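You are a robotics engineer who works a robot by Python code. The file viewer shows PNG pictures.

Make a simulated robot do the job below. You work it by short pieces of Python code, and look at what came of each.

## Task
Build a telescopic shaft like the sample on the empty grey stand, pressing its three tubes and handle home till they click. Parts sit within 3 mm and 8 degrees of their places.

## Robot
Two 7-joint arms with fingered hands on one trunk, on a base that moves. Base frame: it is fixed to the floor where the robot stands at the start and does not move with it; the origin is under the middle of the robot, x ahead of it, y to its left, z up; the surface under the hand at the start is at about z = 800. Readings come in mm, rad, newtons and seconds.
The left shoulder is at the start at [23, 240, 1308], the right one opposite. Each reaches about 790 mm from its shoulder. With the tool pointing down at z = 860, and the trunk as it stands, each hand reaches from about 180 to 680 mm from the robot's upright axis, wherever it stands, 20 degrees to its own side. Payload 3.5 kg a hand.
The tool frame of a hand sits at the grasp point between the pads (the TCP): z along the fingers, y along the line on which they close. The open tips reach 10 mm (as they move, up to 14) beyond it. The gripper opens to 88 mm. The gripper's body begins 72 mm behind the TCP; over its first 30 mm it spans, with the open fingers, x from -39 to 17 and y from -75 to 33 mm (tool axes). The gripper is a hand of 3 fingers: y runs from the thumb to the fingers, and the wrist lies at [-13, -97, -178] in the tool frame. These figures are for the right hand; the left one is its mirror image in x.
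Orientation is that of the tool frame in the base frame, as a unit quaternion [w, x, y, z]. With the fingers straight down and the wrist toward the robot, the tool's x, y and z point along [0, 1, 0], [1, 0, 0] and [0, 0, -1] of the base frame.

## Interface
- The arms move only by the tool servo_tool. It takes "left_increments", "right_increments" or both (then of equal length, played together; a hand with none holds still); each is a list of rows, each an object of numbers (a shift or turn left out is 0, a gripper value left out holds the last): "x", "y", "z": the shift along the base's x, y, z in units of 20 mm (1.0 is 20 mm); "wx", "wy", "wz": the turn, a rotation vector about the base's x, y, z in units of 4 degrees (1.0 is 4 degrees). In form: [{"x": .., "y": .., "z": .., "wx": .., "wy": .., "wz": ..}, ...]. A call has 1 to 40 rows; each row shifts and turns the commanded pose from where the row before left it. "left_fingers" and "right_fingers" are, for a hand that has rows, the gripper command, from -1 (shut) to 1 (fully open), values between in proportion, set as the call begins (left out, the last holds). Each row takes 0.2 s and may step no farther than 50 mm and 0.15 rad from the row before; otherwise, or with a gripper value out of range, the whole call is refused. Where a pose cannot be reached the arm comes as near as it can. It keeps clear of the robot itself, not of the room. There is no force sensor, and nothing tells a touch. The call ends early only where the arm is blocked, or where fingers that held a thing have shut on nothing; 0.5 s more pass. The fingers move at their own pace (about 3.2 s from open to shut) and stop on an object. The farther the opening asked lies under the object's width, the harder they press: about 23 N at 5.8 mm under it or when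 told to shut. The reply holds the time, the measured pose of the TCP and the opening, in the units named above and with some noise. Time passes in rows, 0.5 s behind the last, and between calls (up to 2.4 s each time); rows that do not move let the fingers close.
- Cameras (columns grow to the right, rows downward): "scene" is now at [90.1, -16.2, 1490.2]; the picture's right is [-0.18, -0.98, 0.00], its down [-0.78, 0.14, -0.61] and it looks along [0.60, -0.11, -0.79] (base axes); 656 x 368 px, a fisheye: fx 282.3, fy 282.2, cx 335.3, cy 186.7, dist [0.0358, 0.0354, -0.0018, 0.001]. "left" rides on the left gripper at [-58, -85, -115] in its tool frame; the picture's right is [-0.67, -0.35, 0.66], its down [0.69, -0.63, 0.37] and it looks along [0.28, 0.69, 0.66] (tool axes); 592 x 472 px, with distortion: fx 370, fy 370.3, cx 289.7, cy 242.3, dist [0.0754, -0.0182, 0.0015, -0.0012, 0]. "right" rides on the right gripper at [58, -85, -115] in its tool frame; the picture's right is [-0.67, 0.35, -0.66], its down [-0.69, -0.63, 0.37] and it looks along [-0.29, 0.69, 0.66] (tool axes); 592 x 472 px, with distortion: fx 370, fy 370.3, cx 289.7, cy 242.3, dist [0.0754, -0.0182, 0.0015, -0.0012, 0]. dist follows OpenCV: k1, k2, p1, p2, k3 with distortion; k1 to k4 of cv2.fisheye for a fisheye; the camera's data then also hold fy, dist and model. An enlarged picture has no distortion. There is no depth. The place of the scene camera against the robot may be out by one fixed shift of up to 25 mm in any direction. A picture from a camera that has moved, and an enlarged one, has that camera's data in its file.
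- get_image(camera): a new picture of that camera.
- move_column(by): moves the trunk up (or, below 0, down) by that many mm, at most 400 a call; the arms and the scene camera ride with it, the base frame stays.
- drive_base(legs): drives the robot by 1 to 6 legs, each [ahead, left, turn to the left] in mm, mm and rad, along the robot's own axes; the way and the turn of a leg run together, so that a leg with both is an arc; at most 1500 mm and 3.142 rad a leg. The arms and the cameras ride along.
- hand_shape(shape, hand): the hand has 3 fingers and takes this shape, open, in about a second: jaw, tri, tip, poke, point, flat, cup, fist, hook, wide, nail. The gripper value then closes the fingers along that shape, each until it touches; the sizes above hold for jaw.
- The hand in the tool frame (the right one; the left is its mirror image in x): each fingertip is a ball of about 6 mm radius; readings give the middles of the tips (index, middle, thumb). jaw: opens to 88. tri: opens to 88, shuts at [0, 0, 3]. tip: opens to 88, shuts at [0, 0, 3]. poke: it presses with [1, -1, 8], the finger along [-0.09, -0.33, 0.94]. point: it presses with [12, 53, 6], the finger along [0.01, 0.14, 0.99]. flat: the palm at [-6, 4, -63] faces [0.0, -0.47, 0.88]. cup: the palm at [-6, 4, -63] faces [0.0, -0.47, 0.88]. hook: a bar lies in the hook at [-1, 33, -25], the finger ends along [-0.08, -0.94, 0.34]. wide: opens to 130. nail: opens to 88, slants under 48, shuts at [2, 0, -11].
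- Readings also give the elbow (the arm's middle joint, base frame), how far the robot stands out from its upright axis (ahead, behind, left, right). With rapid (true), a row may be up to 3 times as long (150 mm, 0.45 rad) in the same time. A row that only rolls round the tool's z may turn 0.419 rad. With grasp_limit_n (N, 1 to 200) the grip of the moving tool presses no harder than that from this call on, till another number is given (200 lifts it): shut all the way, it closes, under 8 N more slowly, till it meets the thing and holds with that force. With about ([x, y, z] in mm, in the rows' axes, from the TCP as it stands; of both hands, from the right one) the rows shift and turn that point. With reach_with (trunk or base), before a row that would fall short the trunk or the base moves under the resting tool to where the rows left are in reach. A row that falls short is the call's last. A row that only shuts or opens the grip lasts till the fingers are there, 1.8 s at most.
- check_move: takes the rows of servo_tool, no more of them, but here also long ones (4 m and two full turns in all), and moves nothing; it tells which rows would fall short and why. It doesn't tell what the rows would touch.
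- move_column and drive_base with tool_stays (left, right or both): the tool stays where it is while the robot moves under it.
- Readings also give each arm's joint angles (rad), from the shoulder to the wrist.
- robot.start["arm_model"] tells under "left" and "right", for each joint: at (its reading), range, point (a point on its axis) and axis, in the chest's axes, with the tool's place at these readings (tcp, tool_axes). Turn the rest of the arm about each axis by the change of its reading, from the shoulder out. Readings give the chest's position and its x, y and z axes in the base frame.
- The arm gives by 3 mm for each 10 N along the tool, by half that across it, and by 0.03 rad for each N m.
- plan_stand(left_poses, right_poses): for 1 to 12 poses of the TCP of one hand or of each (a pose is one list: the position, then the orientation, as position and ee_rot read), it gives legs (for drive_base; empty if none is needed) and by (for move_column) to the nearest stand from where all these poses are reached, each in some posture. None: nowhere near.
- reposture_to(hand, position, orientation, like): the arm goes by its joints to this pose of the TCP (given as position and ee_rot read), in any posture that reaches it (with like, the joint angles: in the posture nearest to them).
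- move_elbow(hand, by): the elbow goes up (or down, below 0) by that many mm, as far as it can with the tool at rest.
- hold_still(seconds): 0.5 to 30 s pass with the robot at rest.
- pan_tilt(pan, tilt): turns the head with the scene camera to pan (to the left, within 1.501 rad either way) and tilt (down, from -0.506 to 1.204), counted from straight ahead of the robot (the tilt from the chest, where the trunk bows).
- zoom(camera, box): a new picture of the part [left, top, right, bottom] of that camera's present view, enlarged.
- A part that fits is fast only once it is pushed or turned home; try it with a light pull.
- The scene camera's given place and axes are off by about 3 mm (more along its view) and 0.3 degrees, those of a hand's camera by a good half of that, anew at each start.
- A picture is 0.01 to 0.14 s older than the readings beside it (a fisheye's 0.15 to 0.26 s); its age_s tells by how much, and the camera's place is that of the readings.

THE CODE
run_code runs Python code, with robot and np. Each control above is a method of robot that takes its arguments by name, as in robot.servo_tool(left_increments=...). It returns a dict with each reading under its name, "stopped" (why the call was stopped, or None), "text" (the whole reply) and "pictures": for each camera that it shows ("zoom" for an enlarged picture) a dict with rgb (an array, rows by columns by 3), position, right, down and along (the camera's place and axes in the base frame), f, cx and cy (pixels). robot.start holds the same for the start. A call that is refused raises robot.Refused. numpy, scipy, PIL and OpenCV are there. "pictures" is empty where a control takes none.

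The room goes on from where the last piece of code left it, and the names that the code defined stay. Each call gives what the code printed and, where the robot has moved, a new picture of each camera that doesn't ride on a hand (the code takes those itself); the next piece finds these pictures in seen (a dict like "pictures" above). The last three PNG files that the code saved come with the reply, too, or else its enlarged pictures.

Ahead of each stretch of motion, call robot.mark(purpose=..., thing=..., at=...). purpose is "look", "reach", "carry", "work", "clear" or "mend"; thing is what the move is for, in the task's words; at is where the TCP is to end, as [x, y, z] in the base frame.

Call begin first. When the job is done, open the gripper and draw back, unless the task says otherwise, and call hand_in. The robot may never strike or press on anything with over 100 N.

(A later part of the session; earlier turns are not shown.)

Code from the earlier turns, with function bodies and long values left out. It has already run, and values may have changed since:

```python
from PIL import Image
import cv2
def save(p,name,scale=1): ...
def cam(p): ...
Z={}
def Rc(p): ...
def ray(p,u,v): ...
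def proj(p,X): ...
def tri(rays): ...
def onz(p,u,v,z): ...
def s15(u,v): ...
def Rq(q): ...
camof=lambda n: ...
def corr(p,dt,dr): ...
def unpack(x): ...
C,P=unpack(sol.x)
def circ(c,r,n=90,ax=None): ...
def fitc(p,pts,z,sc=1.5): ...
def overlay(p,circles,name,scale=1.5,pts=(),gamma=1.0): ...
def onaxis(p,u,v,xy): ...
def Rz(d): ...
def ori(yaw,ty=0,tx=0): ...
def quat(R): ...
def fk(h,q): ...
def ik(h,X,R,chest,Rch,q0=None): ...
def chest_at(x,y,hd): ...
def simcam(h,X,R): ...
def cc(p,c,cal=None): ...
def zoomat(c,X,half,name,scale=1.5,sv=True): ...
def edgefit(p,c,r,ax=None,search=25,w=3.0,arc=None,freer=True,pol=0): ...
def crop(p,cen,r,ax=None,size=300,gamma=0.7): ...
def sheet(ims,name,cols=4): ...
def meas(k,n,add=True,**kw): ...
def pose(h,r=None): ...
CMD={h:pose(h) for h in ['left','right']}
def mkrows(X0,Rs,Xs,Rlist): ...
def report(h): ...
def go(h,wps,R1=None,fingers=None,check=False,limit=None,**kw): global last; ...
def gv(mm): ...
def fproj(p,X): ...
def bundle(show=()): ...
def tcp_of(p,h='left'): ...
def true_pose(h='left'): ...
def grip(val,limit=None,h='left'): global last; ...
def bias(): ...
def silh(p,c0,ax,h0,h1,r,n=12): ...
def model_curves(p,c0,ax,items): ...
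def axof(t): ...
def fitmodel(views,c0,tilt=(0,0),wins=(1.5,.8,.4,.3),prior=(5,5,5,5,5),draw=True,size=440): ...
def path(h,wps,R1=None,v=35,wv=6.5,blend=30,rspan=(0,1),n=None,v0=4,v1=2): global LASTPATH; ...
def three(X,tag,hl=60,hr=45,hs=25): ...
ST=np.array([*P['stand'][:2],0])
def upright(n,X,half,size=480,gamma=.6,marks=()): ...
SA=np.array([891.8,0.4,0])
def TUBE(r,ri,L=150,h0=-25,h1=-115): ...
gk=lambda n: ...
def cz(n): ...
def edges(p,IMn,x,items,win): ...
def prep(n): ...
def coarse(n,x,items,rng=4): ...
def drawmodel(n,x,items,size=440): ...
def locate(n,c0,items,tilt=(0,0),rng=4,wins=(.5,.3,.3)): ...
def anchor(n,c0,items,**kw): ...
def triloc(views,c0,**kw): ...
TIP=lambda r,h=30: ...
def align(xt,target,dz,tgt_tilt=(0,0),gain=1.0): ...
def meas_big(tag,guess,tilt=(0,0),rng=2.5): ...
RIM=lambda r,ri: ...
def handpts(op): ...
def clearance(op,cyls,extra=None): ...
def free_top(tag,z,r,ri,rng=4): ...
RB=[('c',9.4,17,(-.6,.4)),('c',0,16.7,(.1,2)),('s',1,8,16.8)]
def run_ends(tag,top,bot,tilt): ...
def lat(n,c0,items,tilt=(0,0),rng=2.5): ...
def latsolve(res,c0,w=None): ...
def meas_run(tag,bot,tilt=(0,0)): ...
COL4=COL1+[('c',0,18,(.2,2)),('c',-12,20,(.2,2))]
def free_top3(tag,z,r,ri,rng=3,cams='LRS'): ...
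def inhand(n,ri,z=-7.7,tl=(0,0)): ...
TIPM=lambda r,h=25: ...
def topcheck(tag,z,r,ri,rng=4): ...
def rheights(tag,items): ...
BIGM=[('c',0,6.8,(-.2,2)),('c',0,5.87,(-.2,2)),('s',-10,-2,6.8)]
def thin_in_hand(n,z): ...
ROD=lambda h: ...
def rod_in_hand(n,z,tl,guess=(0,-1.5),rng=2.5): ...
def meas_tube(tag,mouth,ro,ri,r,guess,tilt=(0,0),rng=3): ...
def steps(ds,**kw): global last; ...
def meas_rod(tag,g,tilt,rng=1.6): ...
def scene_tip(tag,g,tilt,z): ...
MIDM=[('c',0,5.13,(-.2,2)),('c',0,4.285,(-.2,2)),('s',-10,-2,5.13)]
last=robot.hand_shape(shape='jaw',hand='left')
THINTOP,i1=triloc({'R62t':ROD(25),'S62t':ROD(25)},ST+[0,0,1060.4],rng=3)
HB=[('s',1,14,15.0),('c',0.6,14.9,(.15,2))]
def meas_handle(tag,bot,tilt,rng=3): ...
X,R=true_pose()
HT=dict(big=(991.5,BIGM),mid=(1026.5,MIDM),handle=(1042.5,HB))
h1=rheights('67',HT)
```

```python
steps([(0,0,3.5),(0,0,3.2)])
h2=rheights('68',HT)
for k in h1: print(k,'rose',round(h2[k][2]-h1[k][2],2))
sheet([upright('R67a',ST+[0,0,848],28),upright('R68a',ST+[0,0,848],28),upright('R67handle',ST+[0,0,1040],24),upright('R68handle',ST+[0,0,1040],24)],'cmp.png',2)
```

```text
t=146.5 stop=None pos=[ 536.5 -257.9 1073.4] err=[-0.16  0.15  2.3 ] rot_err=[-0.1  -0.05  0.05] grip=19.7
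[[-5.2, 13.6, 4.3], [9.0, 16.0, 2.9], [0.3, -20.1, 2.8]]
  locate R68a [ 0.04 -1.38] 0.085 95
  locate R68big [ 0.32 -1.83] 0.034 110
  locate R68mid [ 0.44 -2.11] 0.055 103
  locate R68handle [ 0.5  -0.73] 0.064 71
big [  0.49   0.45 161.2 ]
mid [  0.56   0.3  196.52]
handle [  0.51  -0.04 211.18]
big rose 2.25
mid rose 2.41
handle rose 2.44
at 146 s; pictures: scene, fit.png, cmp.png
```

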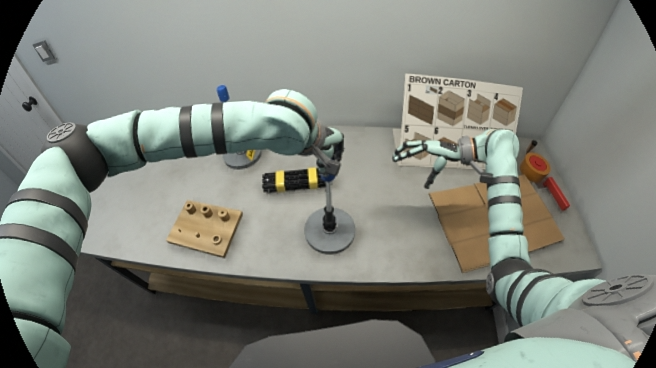

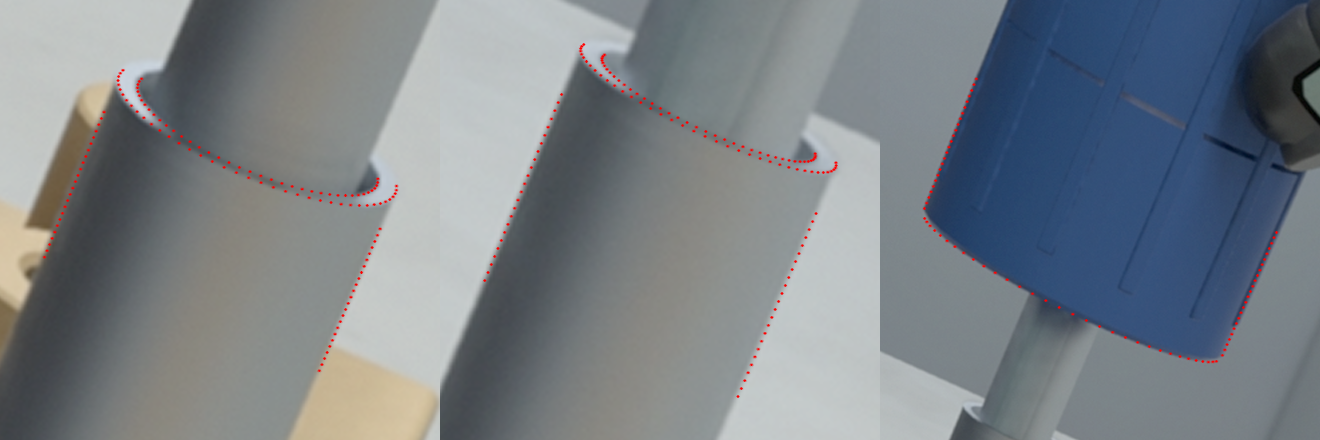

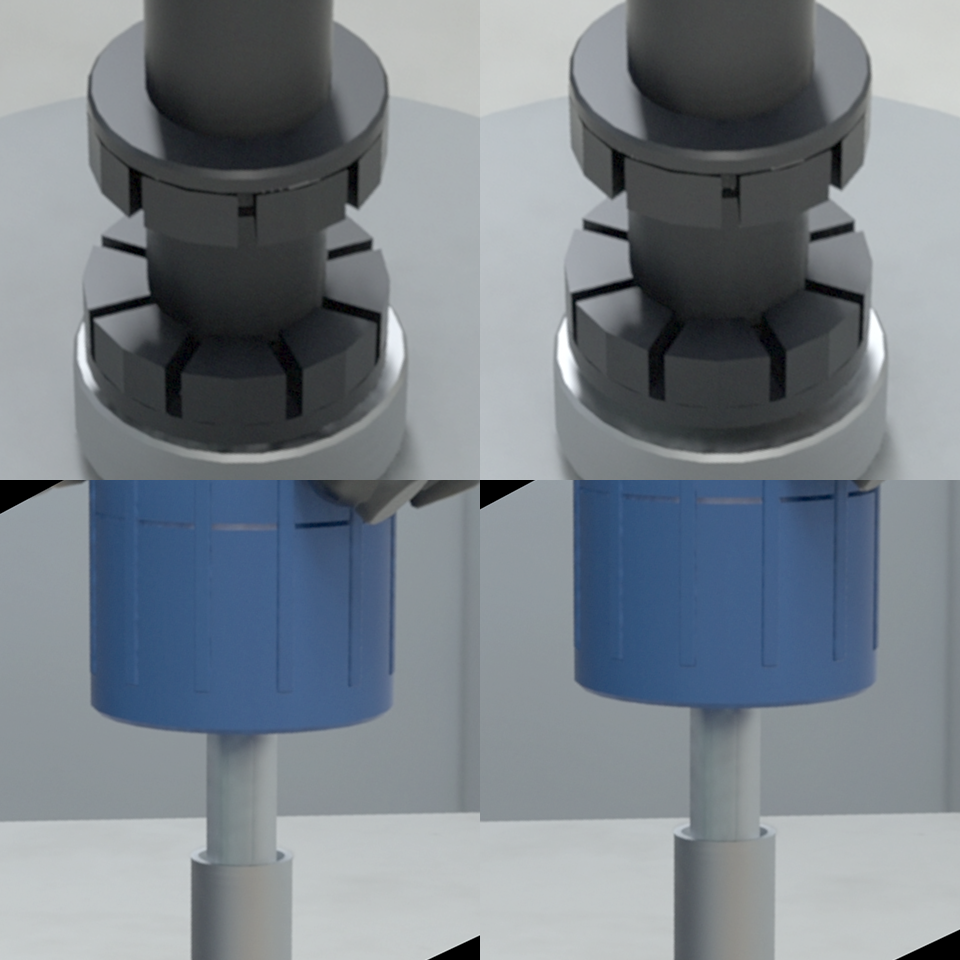

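```python
steps([(0,0,-2.8)])
X0=CMD['left'][0]
robot.mark(purpose='clear',thing='telescopic shaft',at=[500,-80,1122])
grip(gv(46))
wps=[X0+[0,0,52],[500,-80,1120]]
kw=dict(blend=[(22,45)],v0=8,v1=5,v=35,rspan=(.25,1))
rows=path('left',wps,ori(-25),**kw)[0];t=robot.check_move(left_increments=rows)['text'];print(t)
assert t.startswith('every row')
go('left',wps,ori(-25),fingers=1,**kw)
```

```text
t=147.0 stop=None pos=[ 537.2 -257.  1072.2] err=[0.54 1.05 3.9 ] rot_err=[-0.1  -0.05  0.05] grip=19.8
[[-4.0, 14.2, 3.8], [9.0, 16.0, 2.9], [0.3, -20.1, 2.8]]
t=148.3 stop=None pos=[ 537.1 -256.8 1072. ] err=[0.44 1.25 3.7 ] rot_err=[-0.1  -0.05  0.05] grip=45.2
[[-5.1, 28.4, 4.5], [8.2, 29.4, 3.0], [0.9, -29.7, 2.6]]
every row is in reach
left fingertips at the last pose, as now bent (base frame): [[524.0, -96.0, 1118.0], [530.0, -83.0, 1119.0], [473.0, -66.0, 1120.0]]
t=151.7 stop=None pos=[ 498.9  -79.1 1122.8] err=[-1.1  0.9  2.8] rot_err=[0.07 0.32 0.09] grip=83.5
at 152 s; pictures: scene
```

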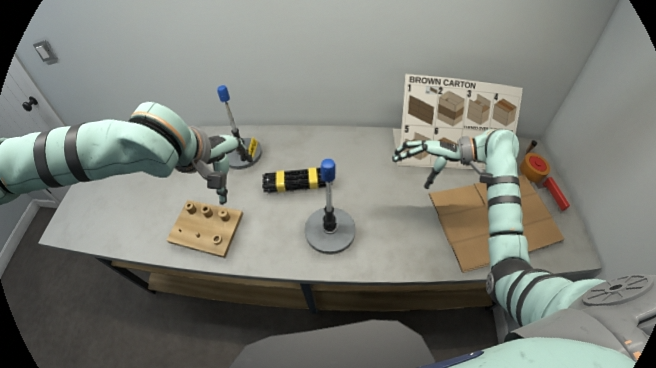

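```python
ims=[]
for c,nm in [('R','right'),('S','scene')]:
    zoomat(nm,ST+[0,0,835],25 if c=='S' else 50,c+'70a',sv=False);anchor(c+'70a',P['stand'],COL4,rng=4)
for k,z,it in [('runner',860,RB+[('s',12,35,10.4)]),('big',990.2,BIGM),('mid',1025.3,MIDM),('handle',1040.2,HB+[('c',42.2,13,(-.2,2))])]:
    for c,nm in [('R','right'),('S','scene')]: zoomat(nm,ST+[0,0,z+15],25 if c=='S' else 55,c+'70'+k,sv=False)
    X_,i_=triloc({c+'70'+k:it for c in 'RS'},ST+[0,0,z],rng=2);print('==',k,X_-P['stand'])
zoomat('scene',ST+[0,0,965],52,'S70w',sv=False);zoomat('scene',SA+[0,0,965],52,'S70s',sv=False)
r=robot.get_image(camera='right');a=np.asarray(r['pictures']['right']['rgb']).astype(np.uint8)
row=[cv2.resize(np.asarray(Z[n]['rgb']).astype(np.uint8),(472,472),interpolation=cv2.INTER_AREA) for n in ['S70w','sample']]
Image.fromarray(np.hstack([a]+row)).save('final.png')
s=cc(robot.get_image(camera='scene')['pictures']['scene'],'scene')
overlay(s,[(ST+[0,0,820],70),(SA+[0,0,820],70)],'o.png',scale=2,pts=[P[k] for k in ['nl','fl','fr','nr']]+[np.array([720.6,-77.5,830]),np.array([712.9,-287.1,830])]);print(last['left_grip_width'],last['right_grip_width'])
```

```text
locate R70a [-0.83 -1.33] 0.08 111
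  locate S70a [-0.42 -0.8 ] 0.084 66
  locate R70runner [ 0.38 -0.96] 0.058 116
  locate S70runner [-0.4   0.28] 0.063 105
tri [ 538.93 -252.61  860.39] [0.53 0.53]
== runner [ 0.12  0.51 28.35]
  locate R70big [ 0.33 -1.16] 0.06 109
  locate S70big [0.24 0.38] 0.078 94
tri [ 538.54 -253.28  991.04] [0.69 0.69]
== big [ -0.27  -0.15 159.  ]
  locate R70mid [ 0.36 -1.23] 0.083 100
  locate S70mid [0.44 0.84] 0.134 72
tri [ 538.3  -253.49 1026.04] [0.95 0.95]
== mid [ -0.51  -0.37 194.  ]
  locate R70handle [ 0.36 -1.47] 0.054 98
  locate S70handle [0.41 0.45] 0.119 87
tri [ 538.4  -253.51 1041.22] [0.83 0.83]
== handle [ -0.41  -0.38 209.19]
83.5 87.6
at 152 s; pictures: final.png, o.png
```

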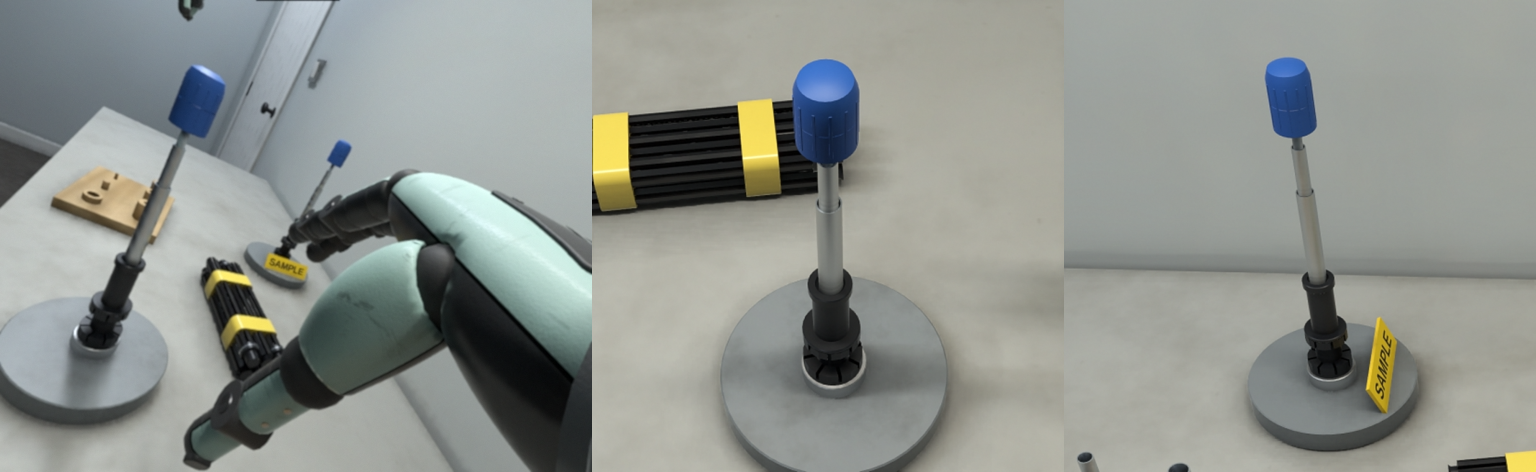

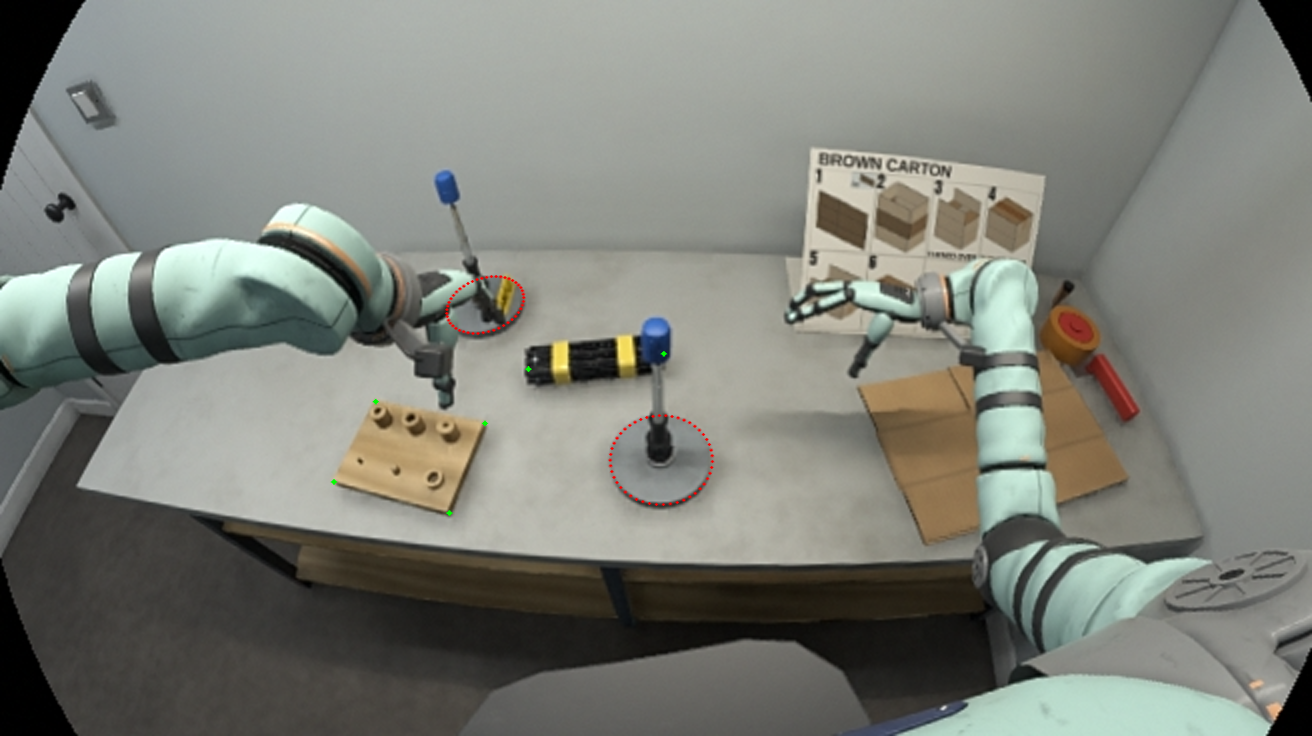

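Request:
hand_in()

```text
Handed in.
```

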